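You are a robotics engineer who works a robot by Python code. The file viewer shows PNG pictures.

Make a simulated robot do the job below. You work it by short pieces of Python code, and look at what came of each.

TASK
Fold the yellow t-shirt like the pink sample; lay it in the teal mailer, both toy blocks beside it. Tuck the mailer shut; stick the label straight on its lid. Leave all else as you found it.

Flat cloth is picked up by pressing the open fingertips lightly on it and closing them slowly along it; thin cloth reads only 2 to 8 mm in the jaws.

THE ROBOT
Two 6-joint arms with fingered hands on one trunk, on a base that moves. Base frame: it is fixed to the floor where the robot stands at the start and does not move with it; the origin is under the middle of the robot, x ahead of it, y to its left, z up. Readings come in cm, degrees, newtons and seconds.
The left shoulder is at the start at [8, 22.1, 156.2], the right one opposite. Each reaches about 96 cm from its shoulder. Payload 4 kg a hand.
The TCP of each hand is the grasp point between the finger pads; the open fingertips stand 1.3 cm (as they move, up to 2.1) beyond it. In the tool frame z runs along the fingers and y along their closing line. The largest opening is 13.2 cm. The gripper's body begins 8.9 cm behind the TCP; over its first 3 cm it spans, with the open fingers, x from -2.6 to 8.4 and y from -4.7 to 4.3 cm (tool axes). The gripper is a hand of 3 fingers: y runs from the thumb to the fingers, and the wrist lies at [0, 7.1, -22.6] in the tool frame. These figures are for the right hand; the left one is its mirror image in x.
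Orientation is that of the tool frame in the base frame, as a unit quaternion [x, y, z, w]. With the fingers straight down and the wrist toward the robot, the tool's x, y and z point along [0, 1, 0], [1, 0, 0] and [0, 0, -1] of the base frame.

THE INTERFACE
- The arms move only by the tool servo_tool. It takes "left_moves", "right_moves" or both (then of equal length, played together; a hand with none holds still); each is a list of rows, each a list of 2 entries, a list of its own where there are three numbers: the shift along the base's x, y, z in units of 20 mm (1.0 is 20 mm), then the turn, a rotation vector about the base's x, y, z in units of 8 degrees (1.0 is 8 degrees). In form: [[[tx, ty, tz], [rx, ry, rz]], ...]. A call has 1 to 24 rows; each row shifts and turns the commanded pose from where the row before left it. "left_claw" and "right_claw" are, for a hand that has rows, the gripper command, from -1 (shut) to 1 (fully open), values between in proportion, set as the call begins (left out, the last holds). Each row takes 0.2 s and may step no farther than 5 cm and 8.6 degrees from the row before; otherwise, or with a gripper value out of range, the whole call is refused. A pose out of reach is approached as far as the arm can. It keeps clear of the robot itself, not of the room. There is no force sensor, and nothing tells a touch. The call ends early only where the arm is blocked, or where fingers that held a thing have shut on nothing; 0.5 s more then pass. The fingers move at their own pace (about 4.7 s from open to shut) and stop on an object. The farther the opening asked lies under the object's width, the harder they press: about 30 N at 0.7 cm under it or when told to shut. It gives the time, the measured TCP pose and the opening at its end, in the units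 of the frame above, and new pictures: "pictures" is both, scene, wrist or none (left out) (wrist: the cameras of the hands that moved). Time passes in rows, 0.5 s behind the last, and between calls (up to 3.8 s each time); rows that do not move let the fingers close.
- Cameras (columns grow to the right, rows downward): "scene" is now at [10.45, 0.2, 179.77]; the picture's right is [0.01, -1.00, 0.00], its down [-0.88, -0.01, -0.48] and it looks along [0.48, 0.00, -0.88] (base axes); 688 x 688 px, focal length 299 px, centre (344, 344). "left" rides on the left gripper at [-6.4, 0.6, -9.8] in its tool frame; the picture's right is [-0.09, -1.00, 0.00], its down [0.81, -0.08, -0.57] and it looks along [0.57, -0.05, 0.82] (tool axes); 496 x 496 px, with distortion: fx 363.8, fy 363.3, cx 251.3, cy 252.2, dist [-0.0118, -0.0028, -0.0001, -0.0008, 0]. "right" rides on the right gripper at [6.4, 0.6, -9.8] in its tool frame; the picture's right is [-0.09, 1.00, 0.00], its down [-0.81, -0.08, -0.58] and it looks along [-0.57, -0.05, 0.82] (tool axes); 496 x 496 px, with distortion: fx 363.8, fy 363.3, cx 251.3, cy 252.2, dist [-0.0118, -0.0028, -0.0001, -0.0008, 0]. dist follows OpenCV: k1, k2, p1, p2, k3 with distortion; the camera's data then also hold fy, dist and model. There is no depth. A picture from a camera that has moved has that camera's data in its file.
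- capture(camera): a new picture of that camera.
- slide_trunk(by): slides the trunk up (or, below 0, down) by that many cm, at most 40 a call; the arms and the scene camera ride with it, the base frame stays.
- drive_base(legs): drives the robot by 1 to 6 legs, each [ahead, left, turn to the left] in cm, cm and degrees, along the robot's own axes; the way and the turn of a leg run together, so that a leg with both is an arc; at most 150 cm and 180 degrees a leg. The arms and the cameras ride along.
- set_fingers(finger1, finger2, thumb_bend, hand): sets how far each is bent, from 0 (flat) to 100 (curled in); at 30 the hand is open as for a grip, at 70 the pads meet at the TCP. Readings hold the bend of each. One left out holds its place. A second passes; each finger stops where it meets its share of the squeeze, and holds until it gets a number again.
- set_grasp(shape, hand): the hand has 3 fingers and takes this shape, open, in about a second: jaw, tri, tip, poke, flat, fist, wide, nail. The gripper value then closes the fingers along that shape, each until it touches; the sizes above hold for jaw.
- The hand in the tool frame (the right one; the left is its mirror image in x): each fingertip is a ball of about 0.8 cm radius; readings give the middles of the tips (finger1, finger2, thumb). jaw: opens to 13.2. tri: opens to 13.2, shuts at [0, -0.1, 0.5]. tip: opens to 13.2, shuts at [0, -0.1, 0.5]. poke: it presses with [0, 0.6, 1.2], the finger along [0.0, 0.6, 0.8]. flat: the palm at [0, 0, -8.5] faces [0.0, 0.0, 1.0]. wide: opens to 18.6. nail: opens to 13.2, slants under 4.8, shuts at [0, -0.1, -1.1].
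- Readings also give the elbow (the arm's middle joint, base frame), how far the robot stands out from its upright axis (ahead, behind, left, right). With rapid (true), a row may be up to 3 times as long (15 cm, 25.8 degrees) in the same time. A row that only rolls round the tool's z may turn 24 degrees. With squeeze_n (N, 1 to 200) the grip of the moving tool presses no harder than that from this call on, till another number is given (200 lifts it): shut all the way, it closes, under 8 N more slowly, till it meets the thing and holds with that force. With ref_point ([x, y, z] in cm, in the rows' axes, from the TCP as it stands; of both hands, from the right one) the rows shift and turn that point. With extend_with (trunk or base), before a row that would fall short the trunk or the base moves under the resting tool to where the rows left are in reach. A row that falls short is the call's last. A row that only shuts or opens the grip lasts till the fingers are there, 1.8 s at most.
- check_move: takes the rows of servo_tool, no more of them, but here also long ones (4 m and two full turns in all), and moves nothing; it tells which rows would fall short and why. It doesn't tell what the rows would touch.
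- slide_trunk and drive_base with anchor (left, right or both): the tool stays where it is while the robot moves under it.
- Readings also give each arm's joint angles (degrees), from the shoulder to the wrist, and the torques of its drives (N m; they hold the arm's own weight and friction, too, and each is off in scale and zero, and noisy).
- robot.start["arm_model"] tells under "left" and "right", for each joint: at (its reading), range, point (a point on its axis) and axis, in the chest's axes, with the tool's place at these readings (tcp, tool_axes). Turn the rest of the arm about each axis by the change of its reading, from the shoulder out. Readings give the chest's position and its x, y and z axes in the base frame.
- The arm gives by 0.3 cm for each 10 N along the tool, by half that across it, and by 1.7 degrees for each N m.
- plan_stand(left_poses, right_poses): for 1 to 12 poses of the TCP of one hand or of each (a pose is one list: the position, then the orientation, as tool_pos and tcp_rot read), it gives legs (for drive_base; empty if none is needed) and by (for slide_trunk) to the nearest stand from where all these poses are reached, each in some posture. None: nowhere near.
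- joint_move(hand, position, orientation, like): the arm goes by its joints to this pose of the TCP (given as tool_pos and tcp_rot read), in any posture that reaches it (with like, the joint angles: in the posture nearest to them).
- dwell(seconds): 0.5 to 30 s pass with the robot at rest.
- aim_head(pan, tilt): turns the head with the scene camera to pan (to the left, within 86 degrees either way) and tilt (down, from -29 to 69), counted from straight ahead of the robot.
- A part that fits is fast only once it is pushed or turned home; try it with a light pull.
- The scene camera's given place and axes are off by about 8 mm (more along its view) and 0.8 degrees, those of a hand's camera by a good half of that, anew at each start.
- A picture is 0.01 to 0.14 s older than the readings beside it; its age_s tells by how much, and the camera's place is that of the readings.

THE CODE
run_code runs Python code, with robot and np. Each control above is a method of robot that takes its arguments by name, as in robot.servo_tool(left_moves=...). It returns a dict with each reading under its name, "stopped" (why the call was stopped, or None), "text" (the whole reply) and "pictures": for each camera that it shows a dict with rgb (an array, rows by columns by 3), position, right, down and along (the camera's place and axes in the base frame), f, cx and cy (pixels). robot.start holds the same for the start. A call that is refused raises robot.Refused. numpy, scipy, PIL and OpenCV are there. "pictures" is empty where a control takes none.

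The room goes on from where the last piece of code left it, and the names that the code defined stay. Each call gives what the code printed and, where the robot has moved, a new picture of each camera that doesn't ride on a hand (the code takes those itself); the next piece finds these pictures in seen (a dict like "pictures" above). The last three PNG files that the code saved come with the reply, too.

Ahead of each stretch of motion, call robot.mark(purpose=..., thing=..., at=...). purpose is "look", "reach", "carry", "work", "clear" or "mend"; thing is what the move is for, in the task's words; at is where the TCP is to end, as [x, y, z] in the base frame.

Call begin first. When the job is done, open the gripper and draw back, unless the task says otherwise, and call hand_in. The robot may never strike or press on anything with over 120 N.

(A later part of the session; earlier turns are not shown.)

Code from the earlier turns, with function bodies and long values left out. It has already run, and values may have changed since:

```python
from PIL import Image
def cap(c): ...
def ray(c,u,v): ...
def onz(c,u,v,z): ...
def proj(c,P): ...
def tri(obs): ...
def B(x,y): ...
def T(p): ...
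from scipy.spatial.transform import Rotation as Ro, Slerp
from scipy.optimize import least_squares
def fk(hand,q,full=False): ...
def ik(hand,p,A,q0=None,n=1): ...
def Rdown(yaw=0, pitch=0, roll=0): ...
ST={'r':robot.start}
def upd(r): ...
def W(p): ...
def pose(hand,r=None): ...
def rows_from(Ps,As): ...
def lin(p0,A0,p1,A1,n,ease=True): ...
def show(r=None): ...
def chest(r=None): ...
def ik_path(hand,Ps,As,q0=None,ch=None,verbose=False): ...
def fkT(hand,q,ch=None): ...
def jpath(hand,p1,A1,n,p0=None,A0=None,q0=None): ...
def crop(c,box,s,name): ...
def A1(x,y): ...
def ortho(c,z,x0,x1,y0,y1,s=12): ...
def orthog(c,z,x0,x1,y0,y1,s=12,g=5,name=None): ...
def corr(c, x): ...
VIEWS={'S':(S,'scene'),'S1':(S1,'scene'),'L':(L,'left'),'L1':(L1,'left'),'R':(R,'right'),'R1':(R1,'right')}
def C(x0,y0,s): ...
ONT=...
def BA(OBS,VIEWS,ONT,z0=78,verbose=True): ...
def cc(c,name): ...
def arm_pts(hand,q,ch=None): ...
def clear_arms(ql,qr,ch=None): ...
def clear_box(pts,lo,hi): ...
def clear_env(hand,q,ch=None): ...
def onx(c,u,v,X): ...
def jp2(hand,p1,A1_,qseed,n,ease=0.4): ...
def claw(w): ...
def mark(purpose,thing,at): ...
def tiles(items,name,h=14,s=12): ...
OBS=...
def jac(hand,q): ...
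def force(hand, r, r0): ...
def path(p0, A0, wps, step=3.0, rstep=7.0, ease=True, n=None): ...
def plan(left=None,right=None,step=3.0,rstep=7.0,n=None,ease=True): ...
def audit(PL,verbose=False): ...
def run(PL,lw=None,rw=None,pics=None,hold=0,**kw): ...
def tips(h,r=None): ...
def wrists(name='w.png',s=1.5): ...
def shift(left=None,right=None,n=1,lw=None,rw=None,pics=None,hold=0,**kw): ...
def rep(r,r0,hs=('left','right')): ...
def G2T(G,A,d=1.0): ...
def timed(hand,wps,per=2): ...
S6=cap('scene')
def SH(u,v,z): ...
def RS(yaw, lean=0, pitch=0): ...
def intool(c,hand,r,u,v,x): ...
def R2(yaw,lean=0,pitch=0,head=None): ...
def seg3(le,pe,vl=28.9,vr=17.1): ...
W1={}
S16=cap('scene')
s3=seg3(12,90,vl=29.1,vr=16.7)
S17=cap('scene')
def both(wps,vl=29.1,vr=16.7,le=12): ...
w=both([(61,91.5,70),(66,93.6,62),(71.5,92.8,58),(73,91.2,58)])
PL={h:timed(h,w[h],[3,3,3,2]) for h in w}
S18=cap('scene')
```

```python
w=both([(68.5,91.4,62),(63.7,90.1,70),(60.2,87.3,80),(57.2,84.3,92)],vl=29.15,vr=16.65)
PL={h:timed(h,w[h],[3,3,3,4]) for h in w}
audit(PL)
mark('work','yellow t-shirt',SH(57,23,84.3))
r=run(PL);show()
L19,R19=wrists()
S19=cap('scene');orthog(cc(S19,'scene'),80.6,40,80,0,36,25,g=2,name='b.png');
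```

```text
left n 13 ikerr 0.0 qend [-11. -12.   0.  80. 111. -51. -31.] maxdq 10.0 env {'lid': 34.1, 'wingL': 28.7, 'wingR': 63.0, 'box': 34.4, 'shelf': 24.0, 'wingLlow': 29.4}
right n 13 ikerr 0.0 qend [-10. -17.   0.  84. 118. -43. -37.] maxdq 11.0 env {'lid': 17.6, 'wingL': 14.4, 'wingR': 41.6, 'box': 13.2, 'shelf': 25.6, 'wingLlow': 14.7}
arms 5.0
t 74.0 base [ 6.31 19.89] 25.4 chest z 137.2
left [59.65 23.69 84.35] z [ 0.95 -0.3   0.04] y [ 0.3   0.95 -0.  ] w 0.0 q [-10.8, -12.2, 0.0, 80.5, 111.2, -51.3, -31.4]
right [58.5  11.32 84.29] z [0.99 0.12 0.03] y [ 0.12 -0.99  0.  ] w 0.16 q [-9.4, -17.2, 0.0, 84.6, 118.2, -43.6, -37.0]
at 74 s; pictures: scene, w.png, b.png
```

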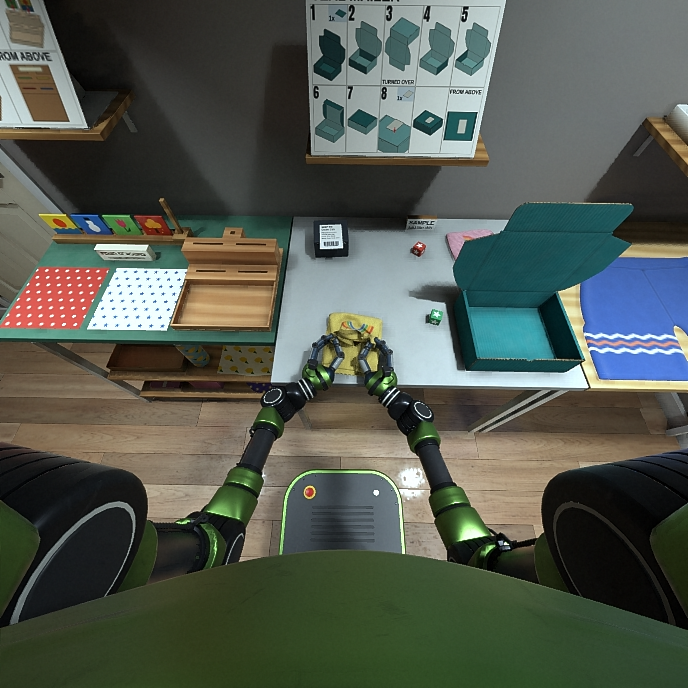

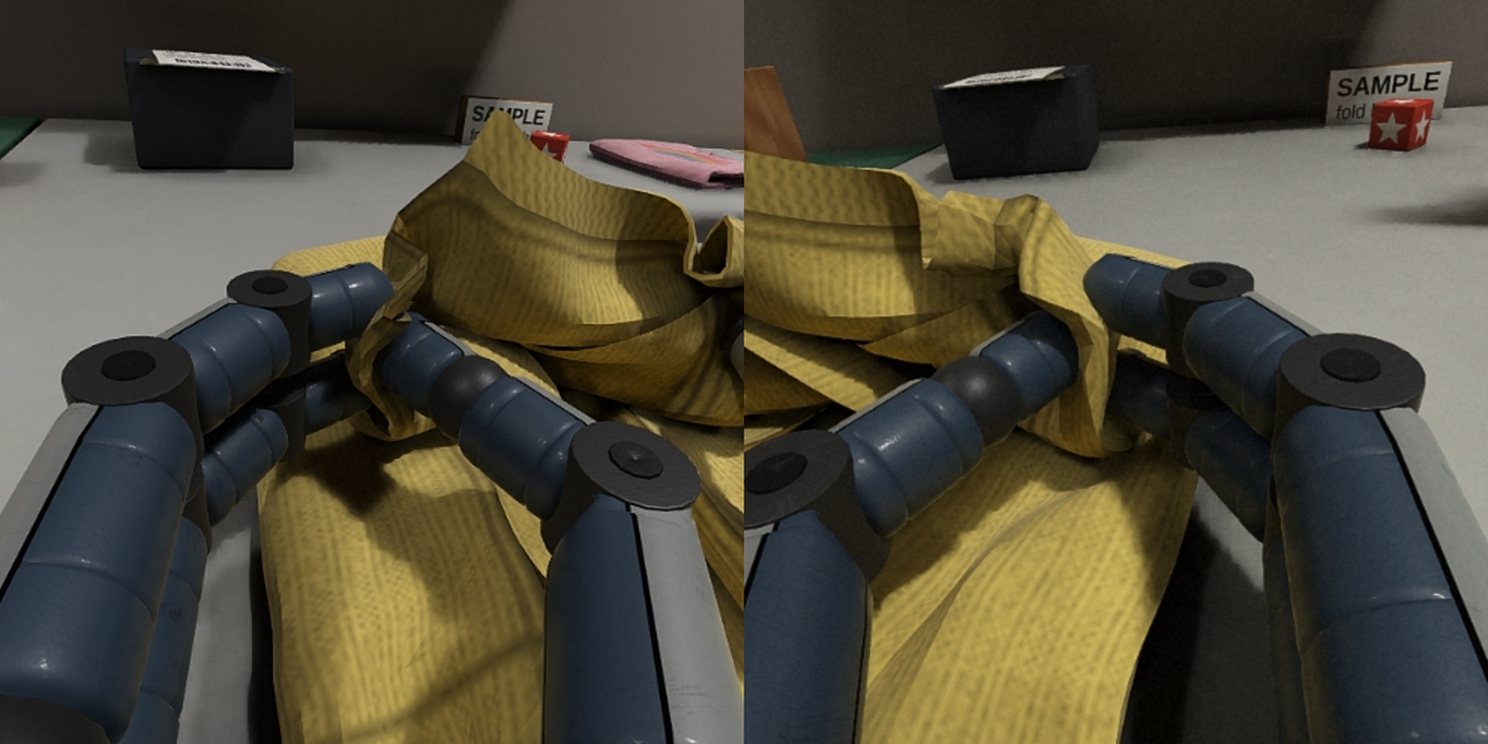

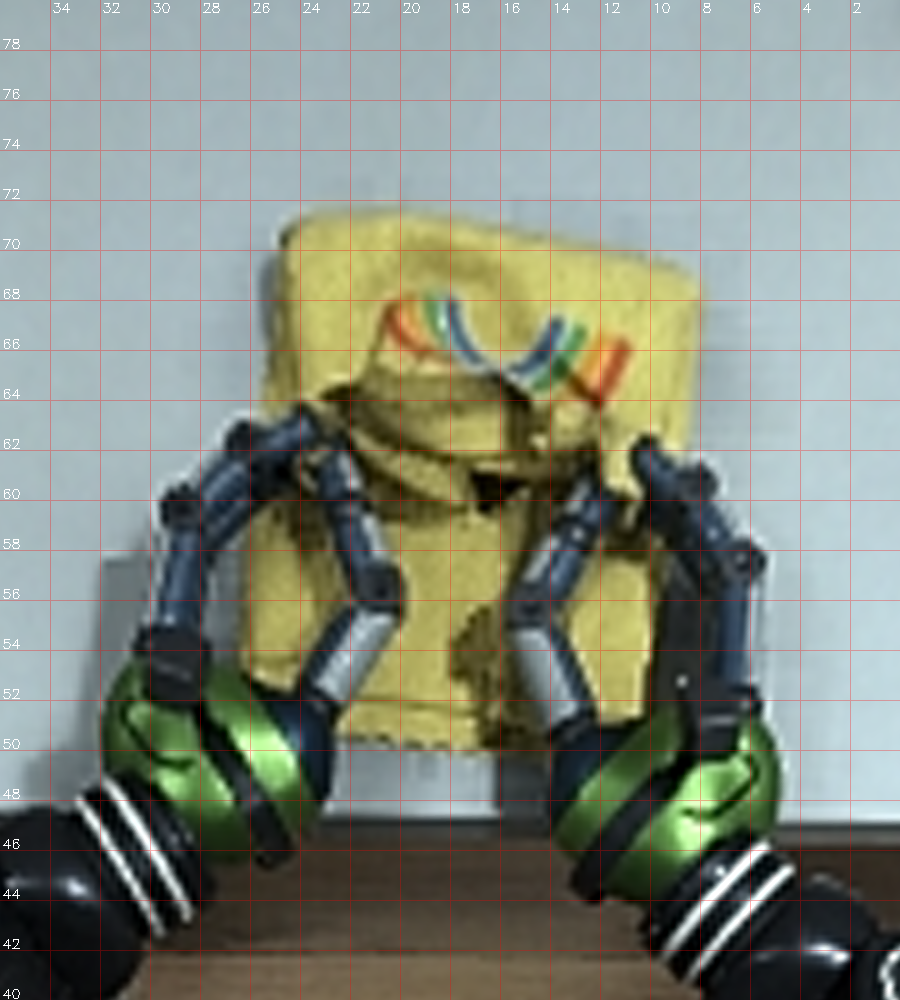

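```python
w=both([(54.7,85.0,101)],vl=29.3,vr=16.5)
PL={h:timed(h,w[h],[4]) for h in w}
audit(PL)
r0=ST['r']
r=run(PL);rep(r,r0)
S20=cap('scene');o1=orthog(cc(S20,'scene'),80.6,40,76,2,32,25,g=2)
mark('clear','yellow t-shirt',SH(53.5,23,85))
w=both([(53.6,84.9,101)],vl=31.3,vr=14.5)
PL={h:timed(h,w[h],[5]) for h in w}
r=run(PL,lw=3.5,rw=3.5,hold=2);show()
L21,R21=wrists()
S21=cap('scene');o2=orthog(cc(S21,'scene'),80.6,40,76,2,32,25,g=2)
Image.fromarray(np.hstack([o1,o2])).save('b.png')
```

```text
left n 4 ikerr 0.0 qend [-11. -13.   0.  76. 120. -56. -47.] maxdq 4.0 env {'lid': 39.6, 'wingL': 36.7, 'wingR': 67.9, 'box': 35.5, 'shelf': 43.1, 'wingLlow': 35.5}
right n 4 ikerr 0.0 qend [-11. -18.   0.  80. 128. -49. -54.] maxdq 5.0 env {'lid': 28.3, 'wingL': 27.4, 'wingR': 53.5, 'box': 16.0, 'shelf': 44.0, 'wingLlow': 25.4}
arms 5.1
left [57.14 24.14 84.99] F [0.99 0.14 0.5 ] bend [72.0, 72.0, 68.0] w 0.0 tipz [86.34 83.84 85.04]
right [56.   11.36 84.98] F [ 0.61 -0.73  0.34] bend [71.0, 71.0, 67.0] w 0.16 tipz [86.25 83.89 85.04]
t 78.5 base [ 6.31 19.89] 25.4 chest z 137.2
left [56.25 26.2  84.86] z [ 0.94 -0.3   0.19] y [0.29 0.96 0.04] w 3.52 q [-6.4, -14.9, 0.0, 77.5, 116.9, -60.1, -45.9]
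right [54.71  9.51 84.85] z [0.97 0.12 0.19] y [ 0.11 -0.99  0.04] w 3.52 q [-5.6, -19.8, 0.0, 81.0, 125.0, -53.7, -52.6]
at 78 s; pictures: scene, w.png, b.png
```

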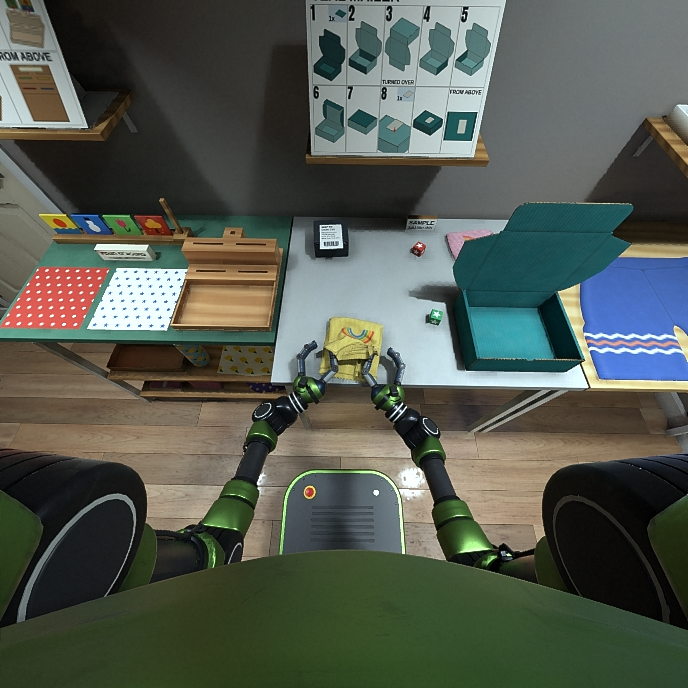

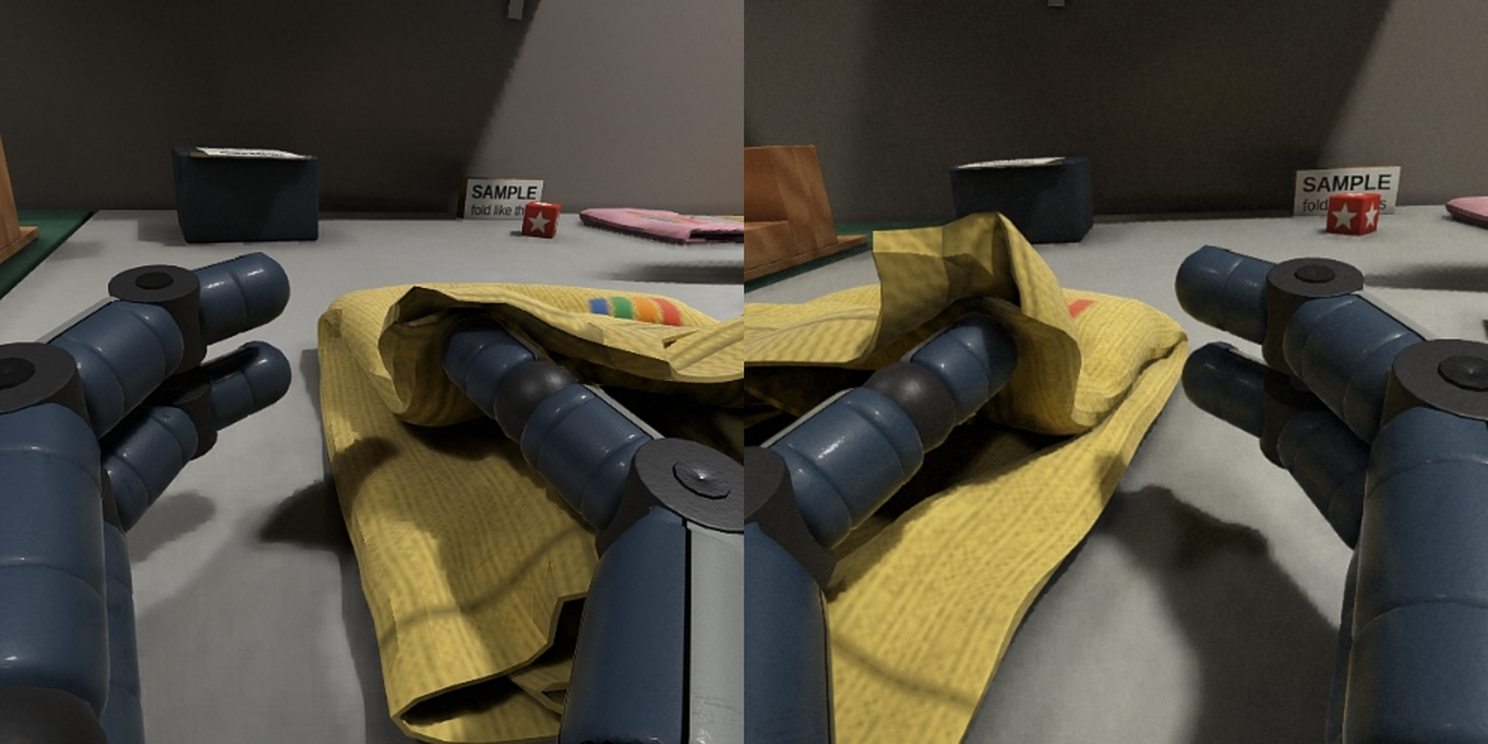

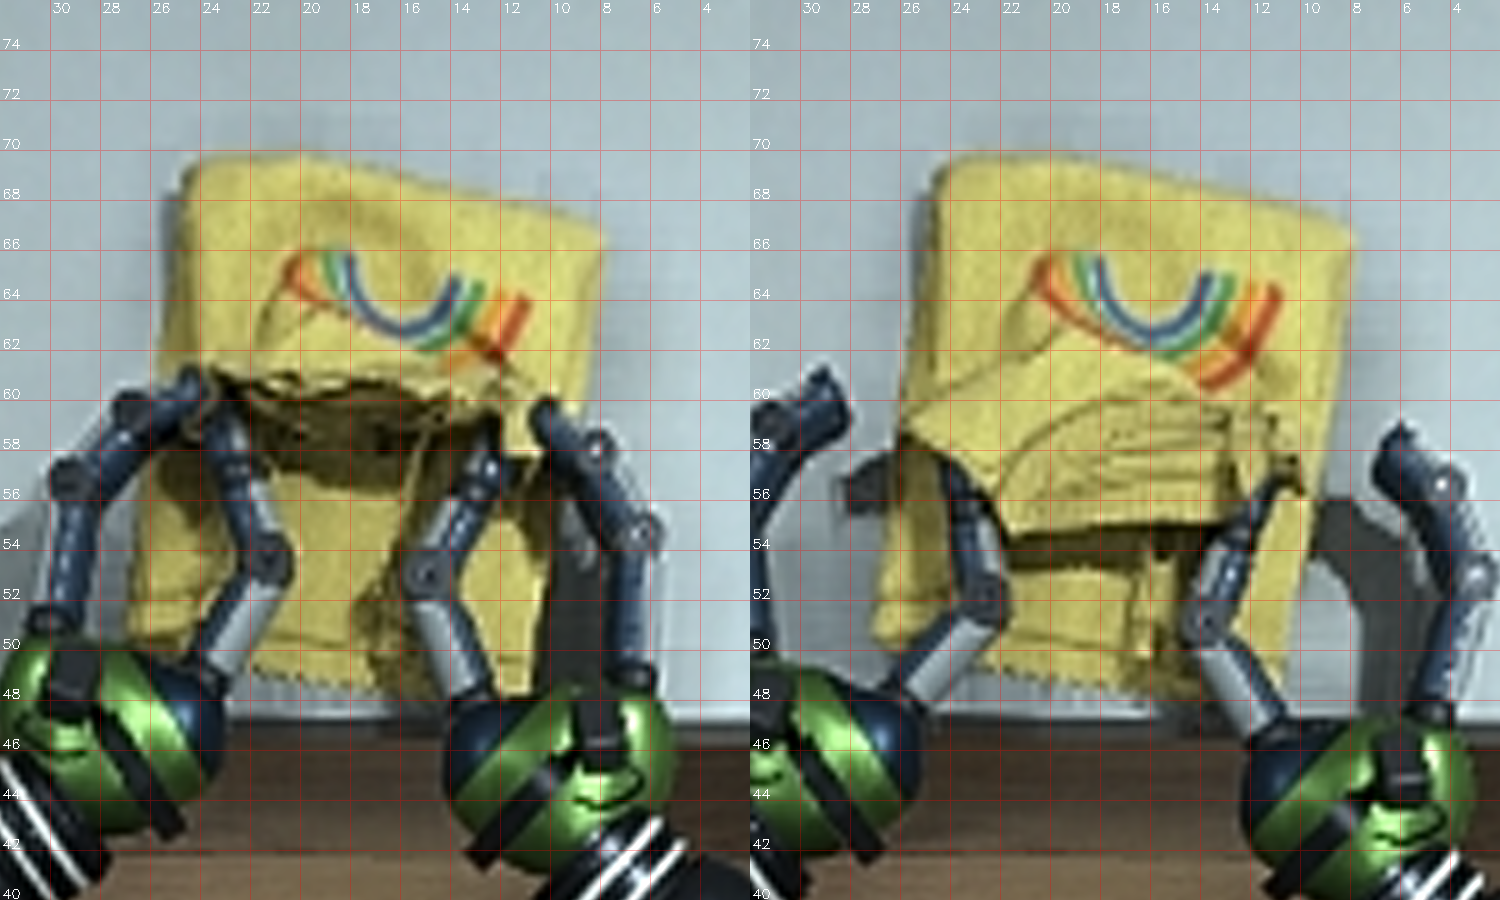

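```python
PL={'left':timed('left',[(SH(52.3,32.6,84.3),R2(90,-12,98)),(SH(49.5,33.6,84.0),R2(90,-12,94)),(SH(44.5,35,84.5),R2(90,-12,88))],[3,3,4]),
    'right':timed('right',[(SH(52.3,12.7,84.3),R2(-90,12,98)),(SH(49.5,11.6,84.0),R2(-90,12,94)),(SH(44.5,10.2,84.5),R2(-90,12,88))],[3,3,4])}
audit(PL)
mark('clear','yellow t-shirt',SH(44.5,10.2,84.5))
r=run(PL);show()
L22,R22=wrists()
S22=cap('scene');orthog(cc(S22,'scene'),81,40,76,2,32,30,g=2,name='b.png');
```

```text
left n 10 ikerr 0.0 qend [  9. -30.   0.  96.  99. -68. -25.] maxdq 3.0 env {'lid': 43.2, 'wingL': 40.0, 'wingR': 71.1, 'box': 38.0, 'shelf': 45.5, 'wingLlow': 39.1}
right n 10 ikerr 0.0 qend [  9. -36.   0.  98. 106. -60. -30.] maxdq 2.0 env {'lid': 29.2, 'wingL': 28.1, 'wingR': 53.0, 'box': 16.9, 'shelf': 46.8, 'wingLlow': 26.1}
arms 9.4
t 81.7 base [ 6.31 19.89] 25.4 chest z 137.2
left [47.61 30.8  84.49] z [ 0.95 -0.29 -0.03] y [ 0.29  0.96 -0.01] w 3.52 q [8.6, -30.5, 0.0, 95.7, 99.7, -67.5, -24.6]
right [45.2   5.95 84.53] z [ 0.99  0.12 -0.04] y [ 0.12 -0.99 -0.01] w 3.48 q [10.9, -36.2, 0.0, 98.2, 105.2, -61.3, -29.8]
at 82 s; pictures: scene, w.png, b.png
```

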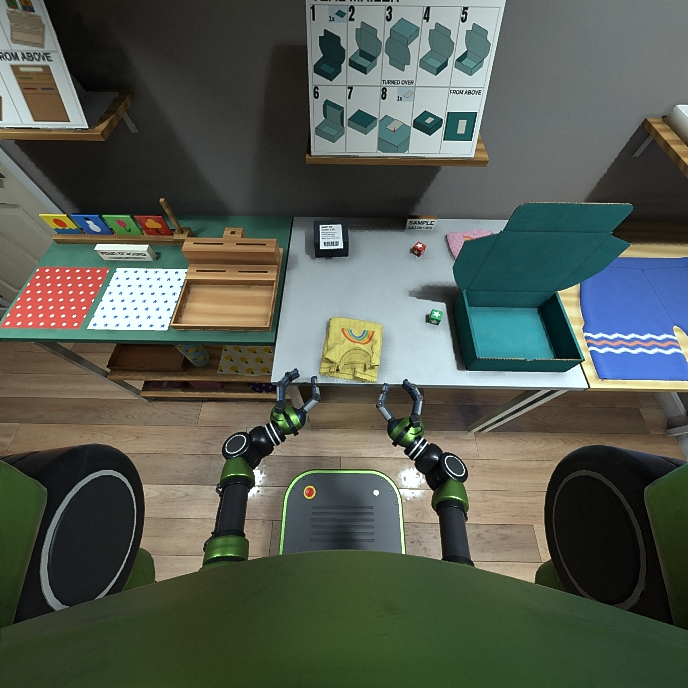

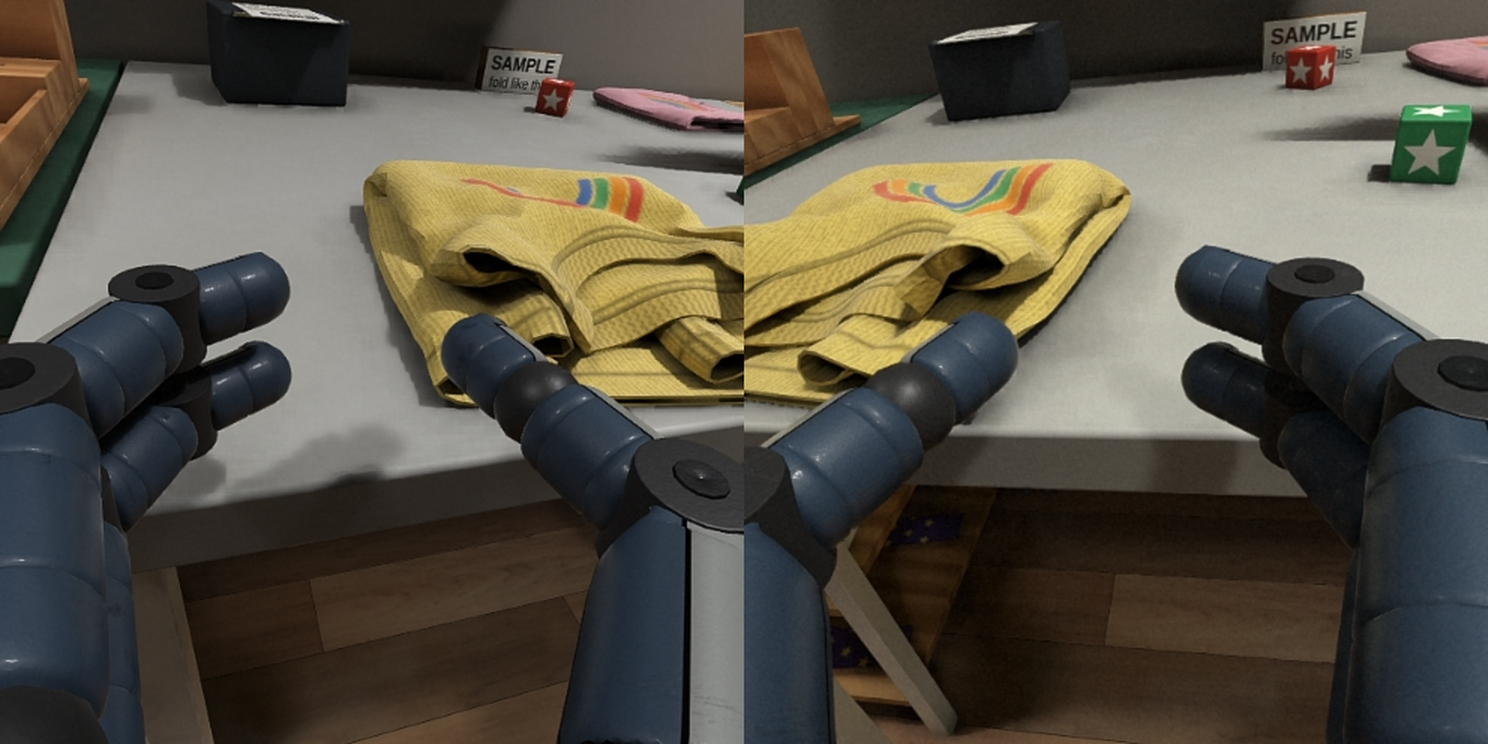

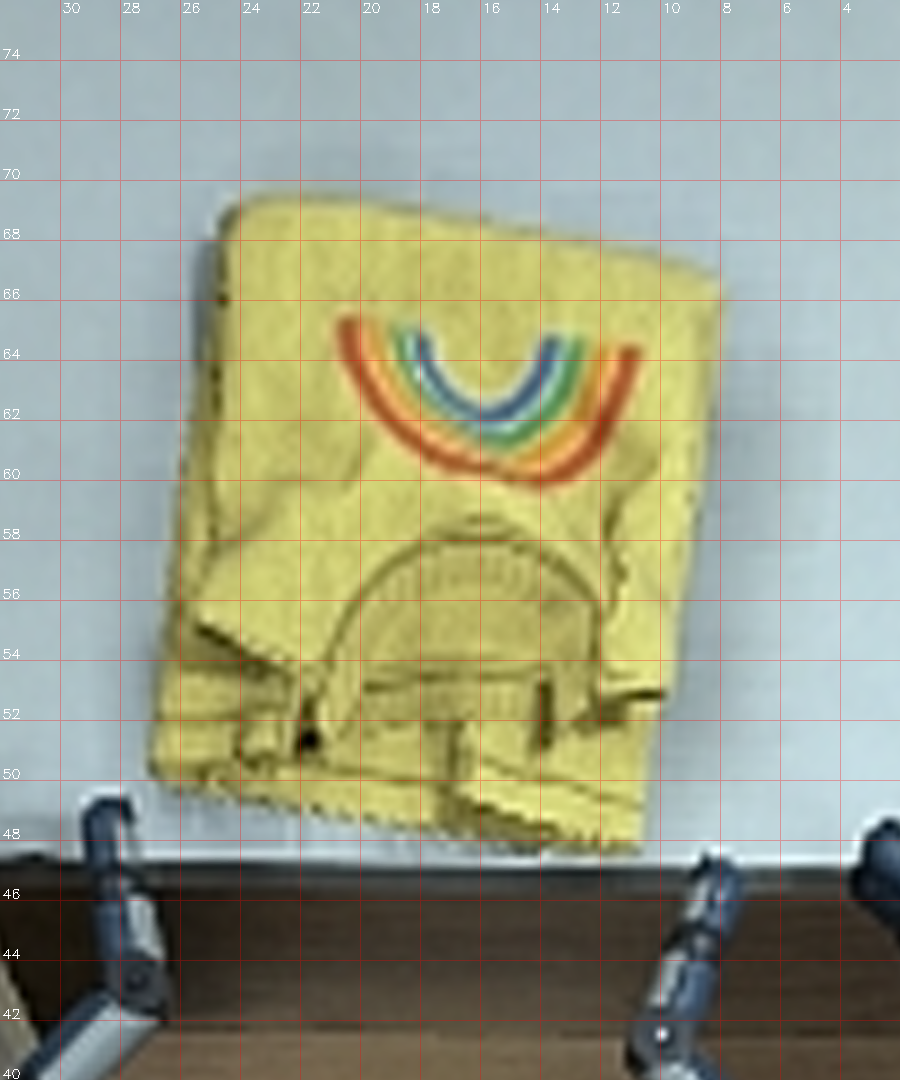

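```python
crop(S22,(440,190,650,385),6,'a.png')
crop(S6,(415,240,625,435),6,'b.png')
```

```text
at 82 s; pictures: a.png, b.png
```

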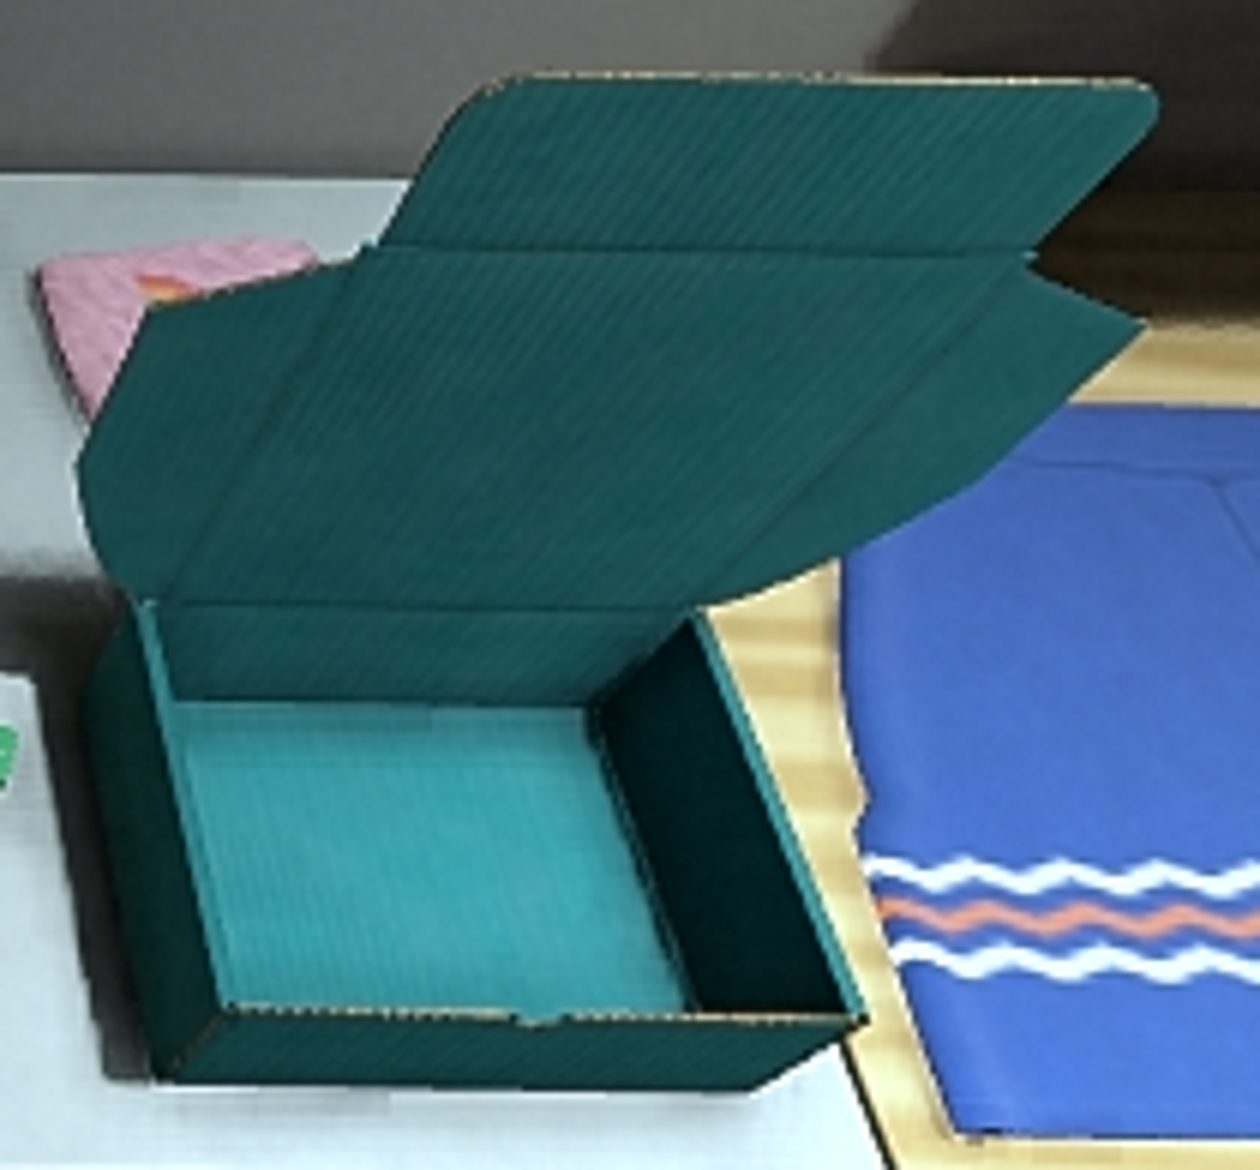

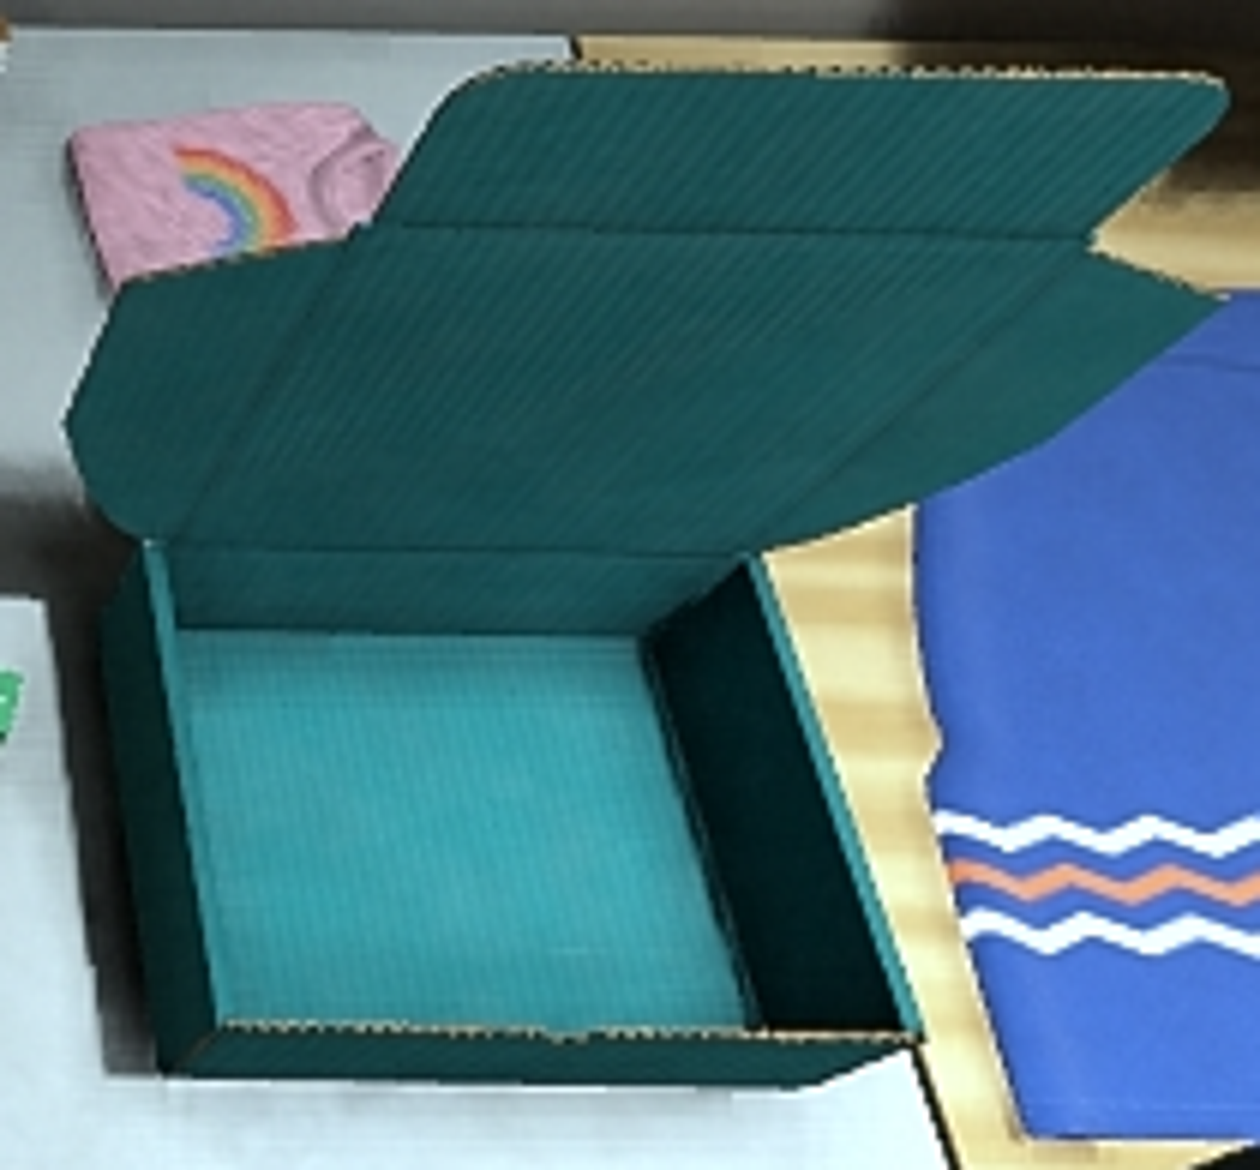

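```python
ca=C(440,190,6);cb=C(415,240,6)
VIEWS.update({'S22':(S22,'scene'),'S6':(S6,'scene')})
mm={'boxFLb':((160,1081),(162,1074)),'boxFRb':((752,1092),(808,1090)),'boxFLt':((222,1005),(214,1024)),'boxFRt':((868,1020),(924,1040)),'boxBLt':((138,601),(142,541)),'boxBRt':((705,611),(760,555)),'inBR':((585,708),(638,636)),
'wingL':((150,304),(123,282)),'wingR':((1146,323),(1228,298)),'lidTL2':((365,243),(355,223)),'lidTR2':((1037,256),(1097,238)),'wingLk':((77,466),(64,425)),'pink':((36,265),(72,133))}
for k,(a,b) in mm.items(): OBS+=[(k,'S22',*ca(*a)),(k,'S6',*cb(*b))]
OBS+=[('boxFLb','S',*B(860,768)),('boxFLb','R2',449.5,71),('boxFLt','S',*B(853,718)),('tabBR','S6',*cb(570,37))]
ONT.update({'boxFLb':0,'inBR':.25})
import inspect
def BA2(OBS,VIEWS,ONT,zt=80.08):
    names=sorted(set(o[0] for o in OBS));ni={n:i for i,n in enumerate(names)}
    P0=[]
    for n in names:
        ob=[(VIEWS[o[1]][0],o[2],o[3]) for o in OBS if o[0]==n]
        P0.append(tri(ob)[0] if len(ob)>1 else onz(*ob[0],zt))
    ci={'scene':0,'left':1,'right':2}
    def res(x):
        P=x[18:].reshape(-1,3);out=[]
        for k,v in VIEWS.items():
            oo=[o for o in OBS if o[1]==k]
            if not oo: continue
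            c=corr(v[0],x[6*ci[v[1]]:6*ci[v[1]]+6])
            out.append(((proj(c,P[[ni[o[0]] for o in oo]])-np.array([o[2:4] for o in oo]))/(0.5 if v[1]=='scene' else .8)).ravel())
        out.append([(P[ni[n],2]-zt-h)/.1 for n,h in ONT.items() if n in ni])
        out.append(x[:6]/[.5,.5,.8,.5,.5,.5]);out.append(x[6:12]/[.3,.3,.45,.3,.3,.3]);out.append(x[12:18]/[.3,.3,.45,.3,.3,.3])
        return np.concatenate(out)
    s=least_squares(res,np.r_[np.zeros(18),np.ravel(P0)],loss='soft_l1');x=s.x
    print('rms',np.sqrt(np.mean(s.fun**2)));print(x[:18].reshape(3,6))
    return {c:x[6*i:6*i+6] for c,i in ci.items()},{n:T(x[18+3*i:21+3*i]) for n,i in ni.items()}
for k in ONT:
    if ONT[k]==.3: ONT[k]=.2
CAL,PT=BA2(OBS,VIEWS,ONT)
for k in list(mm)+['green','red','tabFL','tabFR','labBL','labBR','labTL','labTR']:print(k,PT[k])
c22=cc(S22,'scene');c6=cc(S6,'scene')
Xl=PT['lidTL2'][0]
for nm,p in dict(creaseLb=(163,600),creaseLt=(357,255),creaseRb=(678,608),creaseRt=(1020,266),tuckTL=(510,75),tuckTR=(1145,83),tuckBL=(380,245),w1=(98,565),w2=(130,597),wr1=(975,483),wr2=(840,555)).items(): print(nm,onx(c22,*ca(*p),Xl))
```

```text
rms 0.6546960255104493
[[ 0.44 -0.18  0.75 -0.31  0.11  0.06]
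 [ 0.04  0.15 -0.69  0.03  0.05  0.02]
 [ 0.57  0.11  0.19  0.4  -0.07  0.  ]]
boxFLb [ 51.83 -15.63  80.11]
boxFRb [ 51.52 -44.21  80.11]
boxFLt [ 52.02 -15.55  88.25]
boxFRt [ 51.5  -44.09  88.29]
boxBLt [ 74.75 -15.85  88.29]
boxBRt [ 74.28 -44.45  88.24]
inBR [ 74.08 -42.97  80.3 ]
wingL [ 74.73  -9.75 107.34]
wingR [ 74.6  -51.24 106.76]
lidTL2 [ 74.62 -17.07 110.67]
lidTR2 [ 74.11 -43.32 110.67]
wingLk [74.53 -9.7  98.13]
pink [108.79 -18.72  79.46]
green [69.44 -8.6  83.24]
red [99.54 -6.81 82.32]
tabFL [48.18 40.65 80.02]
tabFR [ 46.98 -49.58  80.08]
labBL [93.06 28.44 86.65]
labBR [92.06 20.43 88.16]
labTL [104.13  29.01  87.49]
labTR [104.77  21.3   87.11]
creaseLb [ 74.62 -17.13  88.45]
creaseLt [ 74.62 -17.   110.09]
creaseRb [ 74.62 -43.31  88.04]
creaseRt [ 74.62 -43.63 109.71]
tuckTL [ 74.62 -18.8  118.13]
tuckTR [ 74.62 -41.68 117.93]
tuckBL [ 74.62 -17.68 110.58]
w1 [ 74.62 -12.97  91.12]
w2 [ 74.62 -15.39  88.67]
wr1 [ 74.62 -51.32  97.24]
wr2 [ 74.62 -48.63  92.17]
at 82 s; pictures: none, as the robot has not moved
```

```python
OBST={'lid':([74,-43.6,88],[75,-17,118.2]),'wingL':([74,-17,95],[75,-9.6,108.5]),'wingLlow':([74,-17,89],[75,-12,95]),'wingR':([74,-51.4,91],[75,-43,108.5]),
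'wallL':([51.7,-16.8,80],[75,-15.6,88.3]),'wallR':([51.5,-44.4,80],[75,-43.1,88.3]),'wallF':([51.5,-44.4,80],[52.2,-15.6,88.3]),'wallB':([74,-44.4,80],[75,-15.6,88.3]),'shelf':([95,-18,112],[120,32,145])}
def chest_at(X,Y,z):
    cp,cA=chest();b=T([*ST['r']['robot x, y, heading'][:2],0])
    return (cp+W([X-b[0],Y-b[1],z-cp[2]]),cA)
for X in (6.3,12,18,22):
  for z in (137,144,150,156):
    ch=chest_at(X,19.9,z);o=[]
    for p,A in (([67,16.3,81.9],R2(0,0,0,-8)),([67,16.3,86],R2(0,0,3,-8)),([64,16.3,108],R2(0,0,35,-4))):
        Q,E=ik_path('right',[p],[A],q0=[-20,20,0,60,0,-100,20],ch=ch);o.append('%s e%.1f'%(Q[0][[0,1,3,4,5,6]].round().astype(int),E[0]))
    print(X,z,*o)
```

```text
6.3 137 [ -16   48   30   17 -115   26] e0.7 [ -17   53   26   16 -115   27] e3.4 [ -25   16  113    1 -115   30] e12.1
6.3 144 [-16  52  12  16 -99  22] e1.4 [ -17   43   35   16 -112   26] e0.0 [ -25   15  108    1 -115   30] e8.1
6.3 150 [-16  47  12  15 -92  20] e4.2 [-17  50  12  15 -95  22] e1.4 [ -24   14  103    2 -115   30] e4.5
6.3 156 [-16  43  12  15 -85  19] e7.2 [-17  46  12  15 -88  20] e4.3 [ -24   15   97    2 -115   29] e0.8
12 137 [ -18   45   31   18 -115   29] e4.7 [ -19   52   23   17 -115   29] e7.4 [ -28    6  125    0 -115   33] e13.0
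12 144 [ -18   34   44   18 -114   28] e0.0 [ -19   34   49   18 -115   30] e2.8 [ -28    5  119    1 -115   33] e8.9
12 150 [-18  45  12  16 -94  22] e0.7 [ -18   33   44   16 -110   27] e0.0 [ -28    5  113    2 -115   33] e5.4
12 156 [-18  41  12  16 -86  20] e3.9 [-18  44  12  15 -89  21] e0.8 [ -27    6  107    3 -115   32] e1.7
18 137 [ -22   22   66   22 -115   37] e8.1 [ -23   15   82   22 -115   41] e10.4 [ -33   -4  136    1 -115   37] e13.3
18 144 [ -20   24   58   20 -115   32] e2.6 [ -22   19   69   20 -115   36] e5.3 [ -33   -4  129    1 -115   37] e9.2
18 150 [ -20   25   48   19 -109   28] e0.0 [ -21   21   63   19 -115   32] e0.6 [ -32   -3  123    2 -115   37] e5.7
18 156 [-20  39  12  18 -87  21] e0.5 [ -21   24   47   17 -104   28] e0.0 [ -32   -2  116    3 -115   37] e2.1
22 137 [ -24   10   83   24 -115   42] e8.9 [ -26    6   94   23 -115   45] e10.7 [ -37  -11  142    1 -115   41] e13.2
22 144 [ -23   15   69   22 -115   36] e3.8 [ -24   10   81   21 -115   39] e6.0 [ -37  -10  135    2 -115   41] e9.1
22 150 [ -22   17   60   20 -113   31] e0.0 [ -23   14   72   20 -115   35] e1.6 [ -36   -9  129    2 -115   41] e5.6
22 156 [-22  24  39  19 -99  26] e0.0 [ -22   16   59   19 -108   31] e0.0 [ -35   -7  121    3 -115   41] e2.1
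at 82 s; pictures: none, as the robot has not moved
```

```python
qs=[-20,20,0,70,-25,-50,-150]
for X,Y,lst in ((6.3,19.9,[([66.5,16.3,82],-5),([66.5,16.3,87],-3),([56,16.3,95],0),([46,16.3,100.5],5)]),(6.3,-27,[([46,-32.8,100.5],5),([56,-32.8,95],10),([66,-32.8,89],20),([70.3,-32.8,83.5],25)]),(12,-27,[([46,-32.8,100.5],5),([56,-32.8,95],10),([66,-32.8,89],20),([70.3,-32.8,83.5],25)])):
    ch=chest_at(X,Y,137.2)
    for p,pi in lst:
        Q,E=ik_path('right',[p],[R2(180,0,pi,-8 if Y>0 and p[0]>60 else -0.8)],q0=qs,ch=ch);e=clear_env('right',Q[0],ch);k=min(e,key=e.get)
        print(X,Y,p,pi,Q[0].round(),E.round(2),k,e[k])
rp=jp2('right',[66.5,16.3,88],R2(180,0,-3,-8),qs,24,0.3)
for i in range(0,25,2): print(rp[0][i],rp[1][i][:,2],rp[2][i].round(),round(clear_arms(ST['r']['left_joint angles'],rp[2][i]),1),arm_pts('right',rp[2][i])[-8:,2].min().round(1))
rm=rows_from(*rp[:2]);print(max(np.linalg.norm(r[1]) for r in rm)*8)
```

```text
6.3 19.9 [66.5, 16.3, 82] -5 [ -22.   20.    0.   79.  -18.  -69. -148.] [0.] wingL 18.8
6.3 19.9 [66.5, 16.3, 87] -3 [ -23.   20.    0.   87.  -18.  -75. -150.] [0.] wingL 18.8
6.3 19.9 [56, 16.3, 95] 0 [ -28.    9.    0.  117.  -18.  -89. -157.] [0.] wingL 24.5
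6.3 19.9 [46, 16.3, 100.5] 5 [ -39.   -0.    0.  138.  -27.  -99. -154.] [0.] wallF 32.3
6.3 -27 [46, -32.8, 100.5] 5 [ -36.   -2.    0.  140.  -25.  -98. -156.] [0.] wallF 11.6
6.3 -27 [56, -32.8, 95] 10 [ -28.    1.    0.  123.  -22.  -79. -156.] [0.] wallF 5.9
6.3 -27 [66, -32.8, 89] 20 [ -24.    5.    0.  103.  -26.  -54. -151.] [0.] lid 5.1
6.3 -27 [70.3, -32.8, 83.5] 25 [ -22.    8.    0.   89.  -34.  -39. -142.] [0.] lid 1.3
12 -27 [46, -32.8, 100.5] 5 [ -44.   -9.    0.  147.  -30. -101. -151.] [0.] wallF 11.6
12 -27 [56, -32.8, 95] 10 [ -33.   -6.    0.  131.  -25.  -81. -153.] [0.] wallF 5.9
12 -27 [66, -32.8, 89] 20 [ -27.   -2.    0.  112.  -29.  -57. -148.] [0.] lid 5.1
12 -27 [70.3, -32.8, 83.5] 25 [ -26.   -0.    0.   98.  -37.  -42. -139.] [0.] lid 1.3
[45.2   5.95 84.53] [ 0.99  0.12 -0.04] [ 11. -36.   0.  98. 105. -61. -30.] 17.6 84.6
[47.01  8.28 85.49] [0.97 0.24 0.06] [  9. -33.   0.  98.  97. -62. -38.] 15.9 84.6
[48.6  11.25 86.31] [0.9  0.41 0.15] [  6. -28.   0.  97.  88. -63. -47.] 14.2 84.2
[49.77 14.62 86.7 ] [0.78 0.6  0.2 ] [  3. -24.   0.  96.  78. -65. -57.] 12.6 83.6
[50.49 17.94 86.41] [0.6  0.78 0.18] [  0. -19.   0.  95.  67. -66. -67.] 9.7 82.9
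[50.99 20.69 85.41] [0.39 0.92 0.08] [ -3. -13.   0.  94.  55. -67. -79.] 7.1 82.1
[51.66 22.42 83.91] [ 0.17  0.98 -0.1 ] [ -6.  -8.   0.  93.  43. -69. -90.] 5.8 81.5
[52.9  22.94 82.38] [-0.01  0.95 -0.32] [  -9.   -2.    0.   92.   32.  -70. -102.] 6.2 81.4
[54.93 22.34 81.41] [-0.13  0.82 -0.55] [ -12.    3.    0.   91.   20.  -72. -113.] 8.1 81.4
[57.66 20.99 81.46] [-0.18  0.64 -0.75] [ -15.    8.    0.   90.    9.  -73. -124.] 10.8 81.5
[60.77 19.3  82.73] [-0.17  0.42 -0.89] [ -18.   13.    0.   90.   -1.  -74. -134.] 13.4 82.7
[63.84 17.66 85.05] [-0.12  0.2  -0.97] [ -20.   17.    0.   89.  -10.  -76. -143.] 16.3 85.1
[66.5 16.3 88. ] [-0.05  0.01 -1.  ] [ -23.   21.    0.   88.  -18.  -76. -150.] 19.2 88.0
11.548620752480845
at 82 s; pictures: none, as the robot has not moved
```

```python
Ag=R2(180,0,-4,-8)
p0,A0=pose('right')
sl=Slerp([0,1],Ro.from_matrix([A0,Ag]))
print(Ro.from_matrix(Ag@A0.T).magnitude()*57.3)
wp=[([48,7.5,89],sl(.2).as_matrix()),([56,11.5,92],sl(.55).as_matrix()),([64,15.3,90.5],sl(.88).as_matrix()),([66.3,16.2,87],Ag)]
PL={'right':timed('right',wp,[4,6,6,3])}
Q=audit(PL);print(Q['right'][::2].round())
c=robot.check_move(right_moves=rows_from(*PL['right']));print(c['text'])
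```

```text
130.17214146240224
right n 19 ikerr 1.1 qend [-22.  20.   0.  87. 162.  76.  30.] maxdq 57.0 env {'lid': 25.6, 'wingL': 18.7, 'wingLlow': 21.1, 'wingR': 51.0, 'wallL': 18.8, 'wallR': 42.2, 'wallF': 18.7, 'wallB': 25.9, 'shelf': 26.5}
arms 14.8
[[ 10. -36.   0.  98. 105. -61. -30.]
 [-12. -39.   0. 107. 123. -33. -27.]
 [-28. -38.   0. 115. 160. -10. -49.]
 [-36. -33.   0. 120. 113.  14.  11.]
 [-37. -24.   0. 122. 134.  31.  -0.]
 [-36. -14.   0. 121. 143.  47.   1.]
 [-33.  -4.   0. 116. 148.  58.   6.]
 [-30.   6.   0. 108. 152.  68.  12.]
 [-26.  14.   0. 100. 157.  74.  20.]
 [-24.  18.   0.  91. 160.  76.  26.]]
right hand would fall short: row 5, 6, 7, 8, 9, 10, 11, 12, 13, 14, 15 (row 5: joint 4 at its end (1 is at the shoulder); short by 1.2 cm and 7.0 degrees; another posture of the arm reaches the last pose; with extend_with the robot looks for a place from which the rows are in reach)
right fingertips at the last pose, as now bent (base frame): [[50.9, 41.3, 86.7], [50.0, 43.6, 86.7], [55.4, 44.0, 86.4]]
at 82 s; pictures: scene
```

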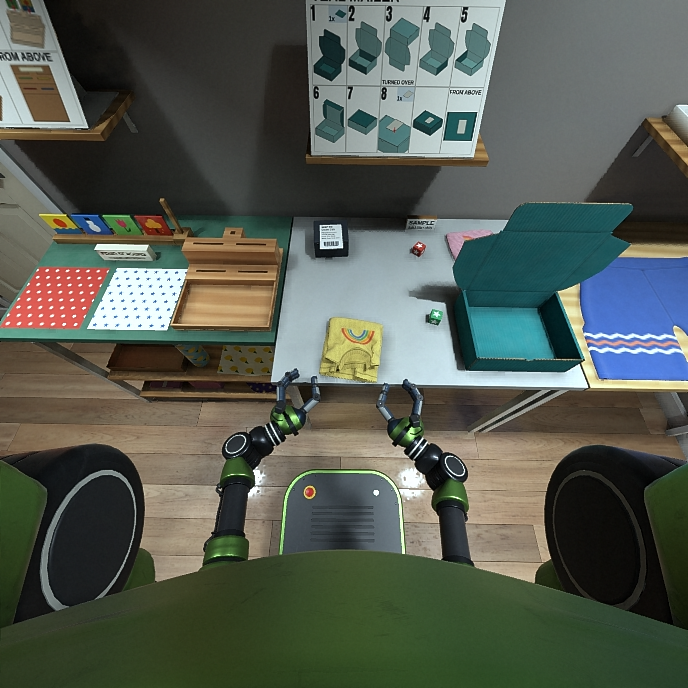

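```python
wp=[([49,6.5,89],R2(-95,10,62)),([55,9,92],R2(-115,8,32)),([61,13,91.5],R2(-148,4,8)),([66.3,16.2,87],Ag)]
wl=[([49,33,89],R2(90,-8,72,-3)),([53,38,94],R2(90,-4,55,-2)),([56,42,97],R2(90,0,40,-1)),([57,44,98],R2(90,2,32,0))]
PL={'right':timed('right',wp,[4,5,6,6]),'left':timed('left',wl,[4,5,6,6])}
Q=audit(PL);print(Q['right'][::3].round())
rm=rows_from(*PL['right']);lm=rows_from(*PL['left']);mx=max(np.linalg.norm(r[1]) for r in rm+lm)*8;print(mx)
c=robot.check_move(right_moves=rm,left_moves=lm);print(c['text'])
if 'every row' in c['text'] and mx<8.58:
    mark('reach','yellow t-shirt',[66.3,16.2,82])
    r=run(PL,rw=4.6,lw=5);show()
    R23=cap('right')
    o1=orthog(cc(R23,'right'),81.5,56,76,6,28,45,g=2)
    Image.fromarray(np.hstack([o1,np.array(Image.fromarray(R23['rgb']).resize((900,900),Image.LANCZOS))])).save('a.png')
```

```text
left n 21 ikerr 0.0 qend [  15.   -2.    0.  130.   46. -102.   84.] maxdq 10.0 env {'lid': 52.9, 'wingL': 47.6, 'wingLlow': 48.7, 'wingR': 76.8, 'wallL': 44.3, 'wallR': 71.3, 'wallF': 44.2, 'wallB': 51.6, 'shelf': 37.6}
right n 21 ikerr 15.62 qend [ -9.  17.   0.  88.  10. -67. 172.] maxdq 17.0 env {'lid': 17.0, 'wingL': 9.9, 'wingLlow': 12.2, 'wingR': 42.8, 'wallL': 16.4, 'wallR': 41.3, 'wallF': 17.8, 'wallB': 16.9, 'shelf': 26.0}
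arms 17.6
[[ 10. -36.   0.  98. 105. -61. -30.]
 [  3. -37.   0. 117.  84. -49.  16.]
 [ -3. -30.   0. 127.  57. -48.  68.]
 [ -6. -17.   0. 127.  40. -59. 110.]
 [-13.  -6.   0. 122.  20. -62. 143.]
 [-16.   5.   0. 113.   8. -69. 169.]
 [-13.  11.   0. 102.   7. -70. 172.]
 [ -9.  17.   0.  88.  10. -67. 172.]]
7.700928899025886
right hand would fall short: row 16, 17, 18, 19, 20, 21 (row 16: joint 6 at its end (1 is at the shoulder); short by 0.5 cm and 3.0 degrees; another posture of the arm reaches the last pose; with extend_with the robot looks for a place from which the rows are in reach)
left fingertips at the last pose, as now bent (base frame): [[32.5, 67.1, 98.3], [30.7, 66.3, 97.0], [33.9, 62.0, 97.6]]
right fingertips at the last pose, as now bent (base frame): [[50.9, 41.3, 86.7], [50.1, 43.6, 86.7], [55.5, 44.0, 86.4]]
at 82 s; pictures: scene
```

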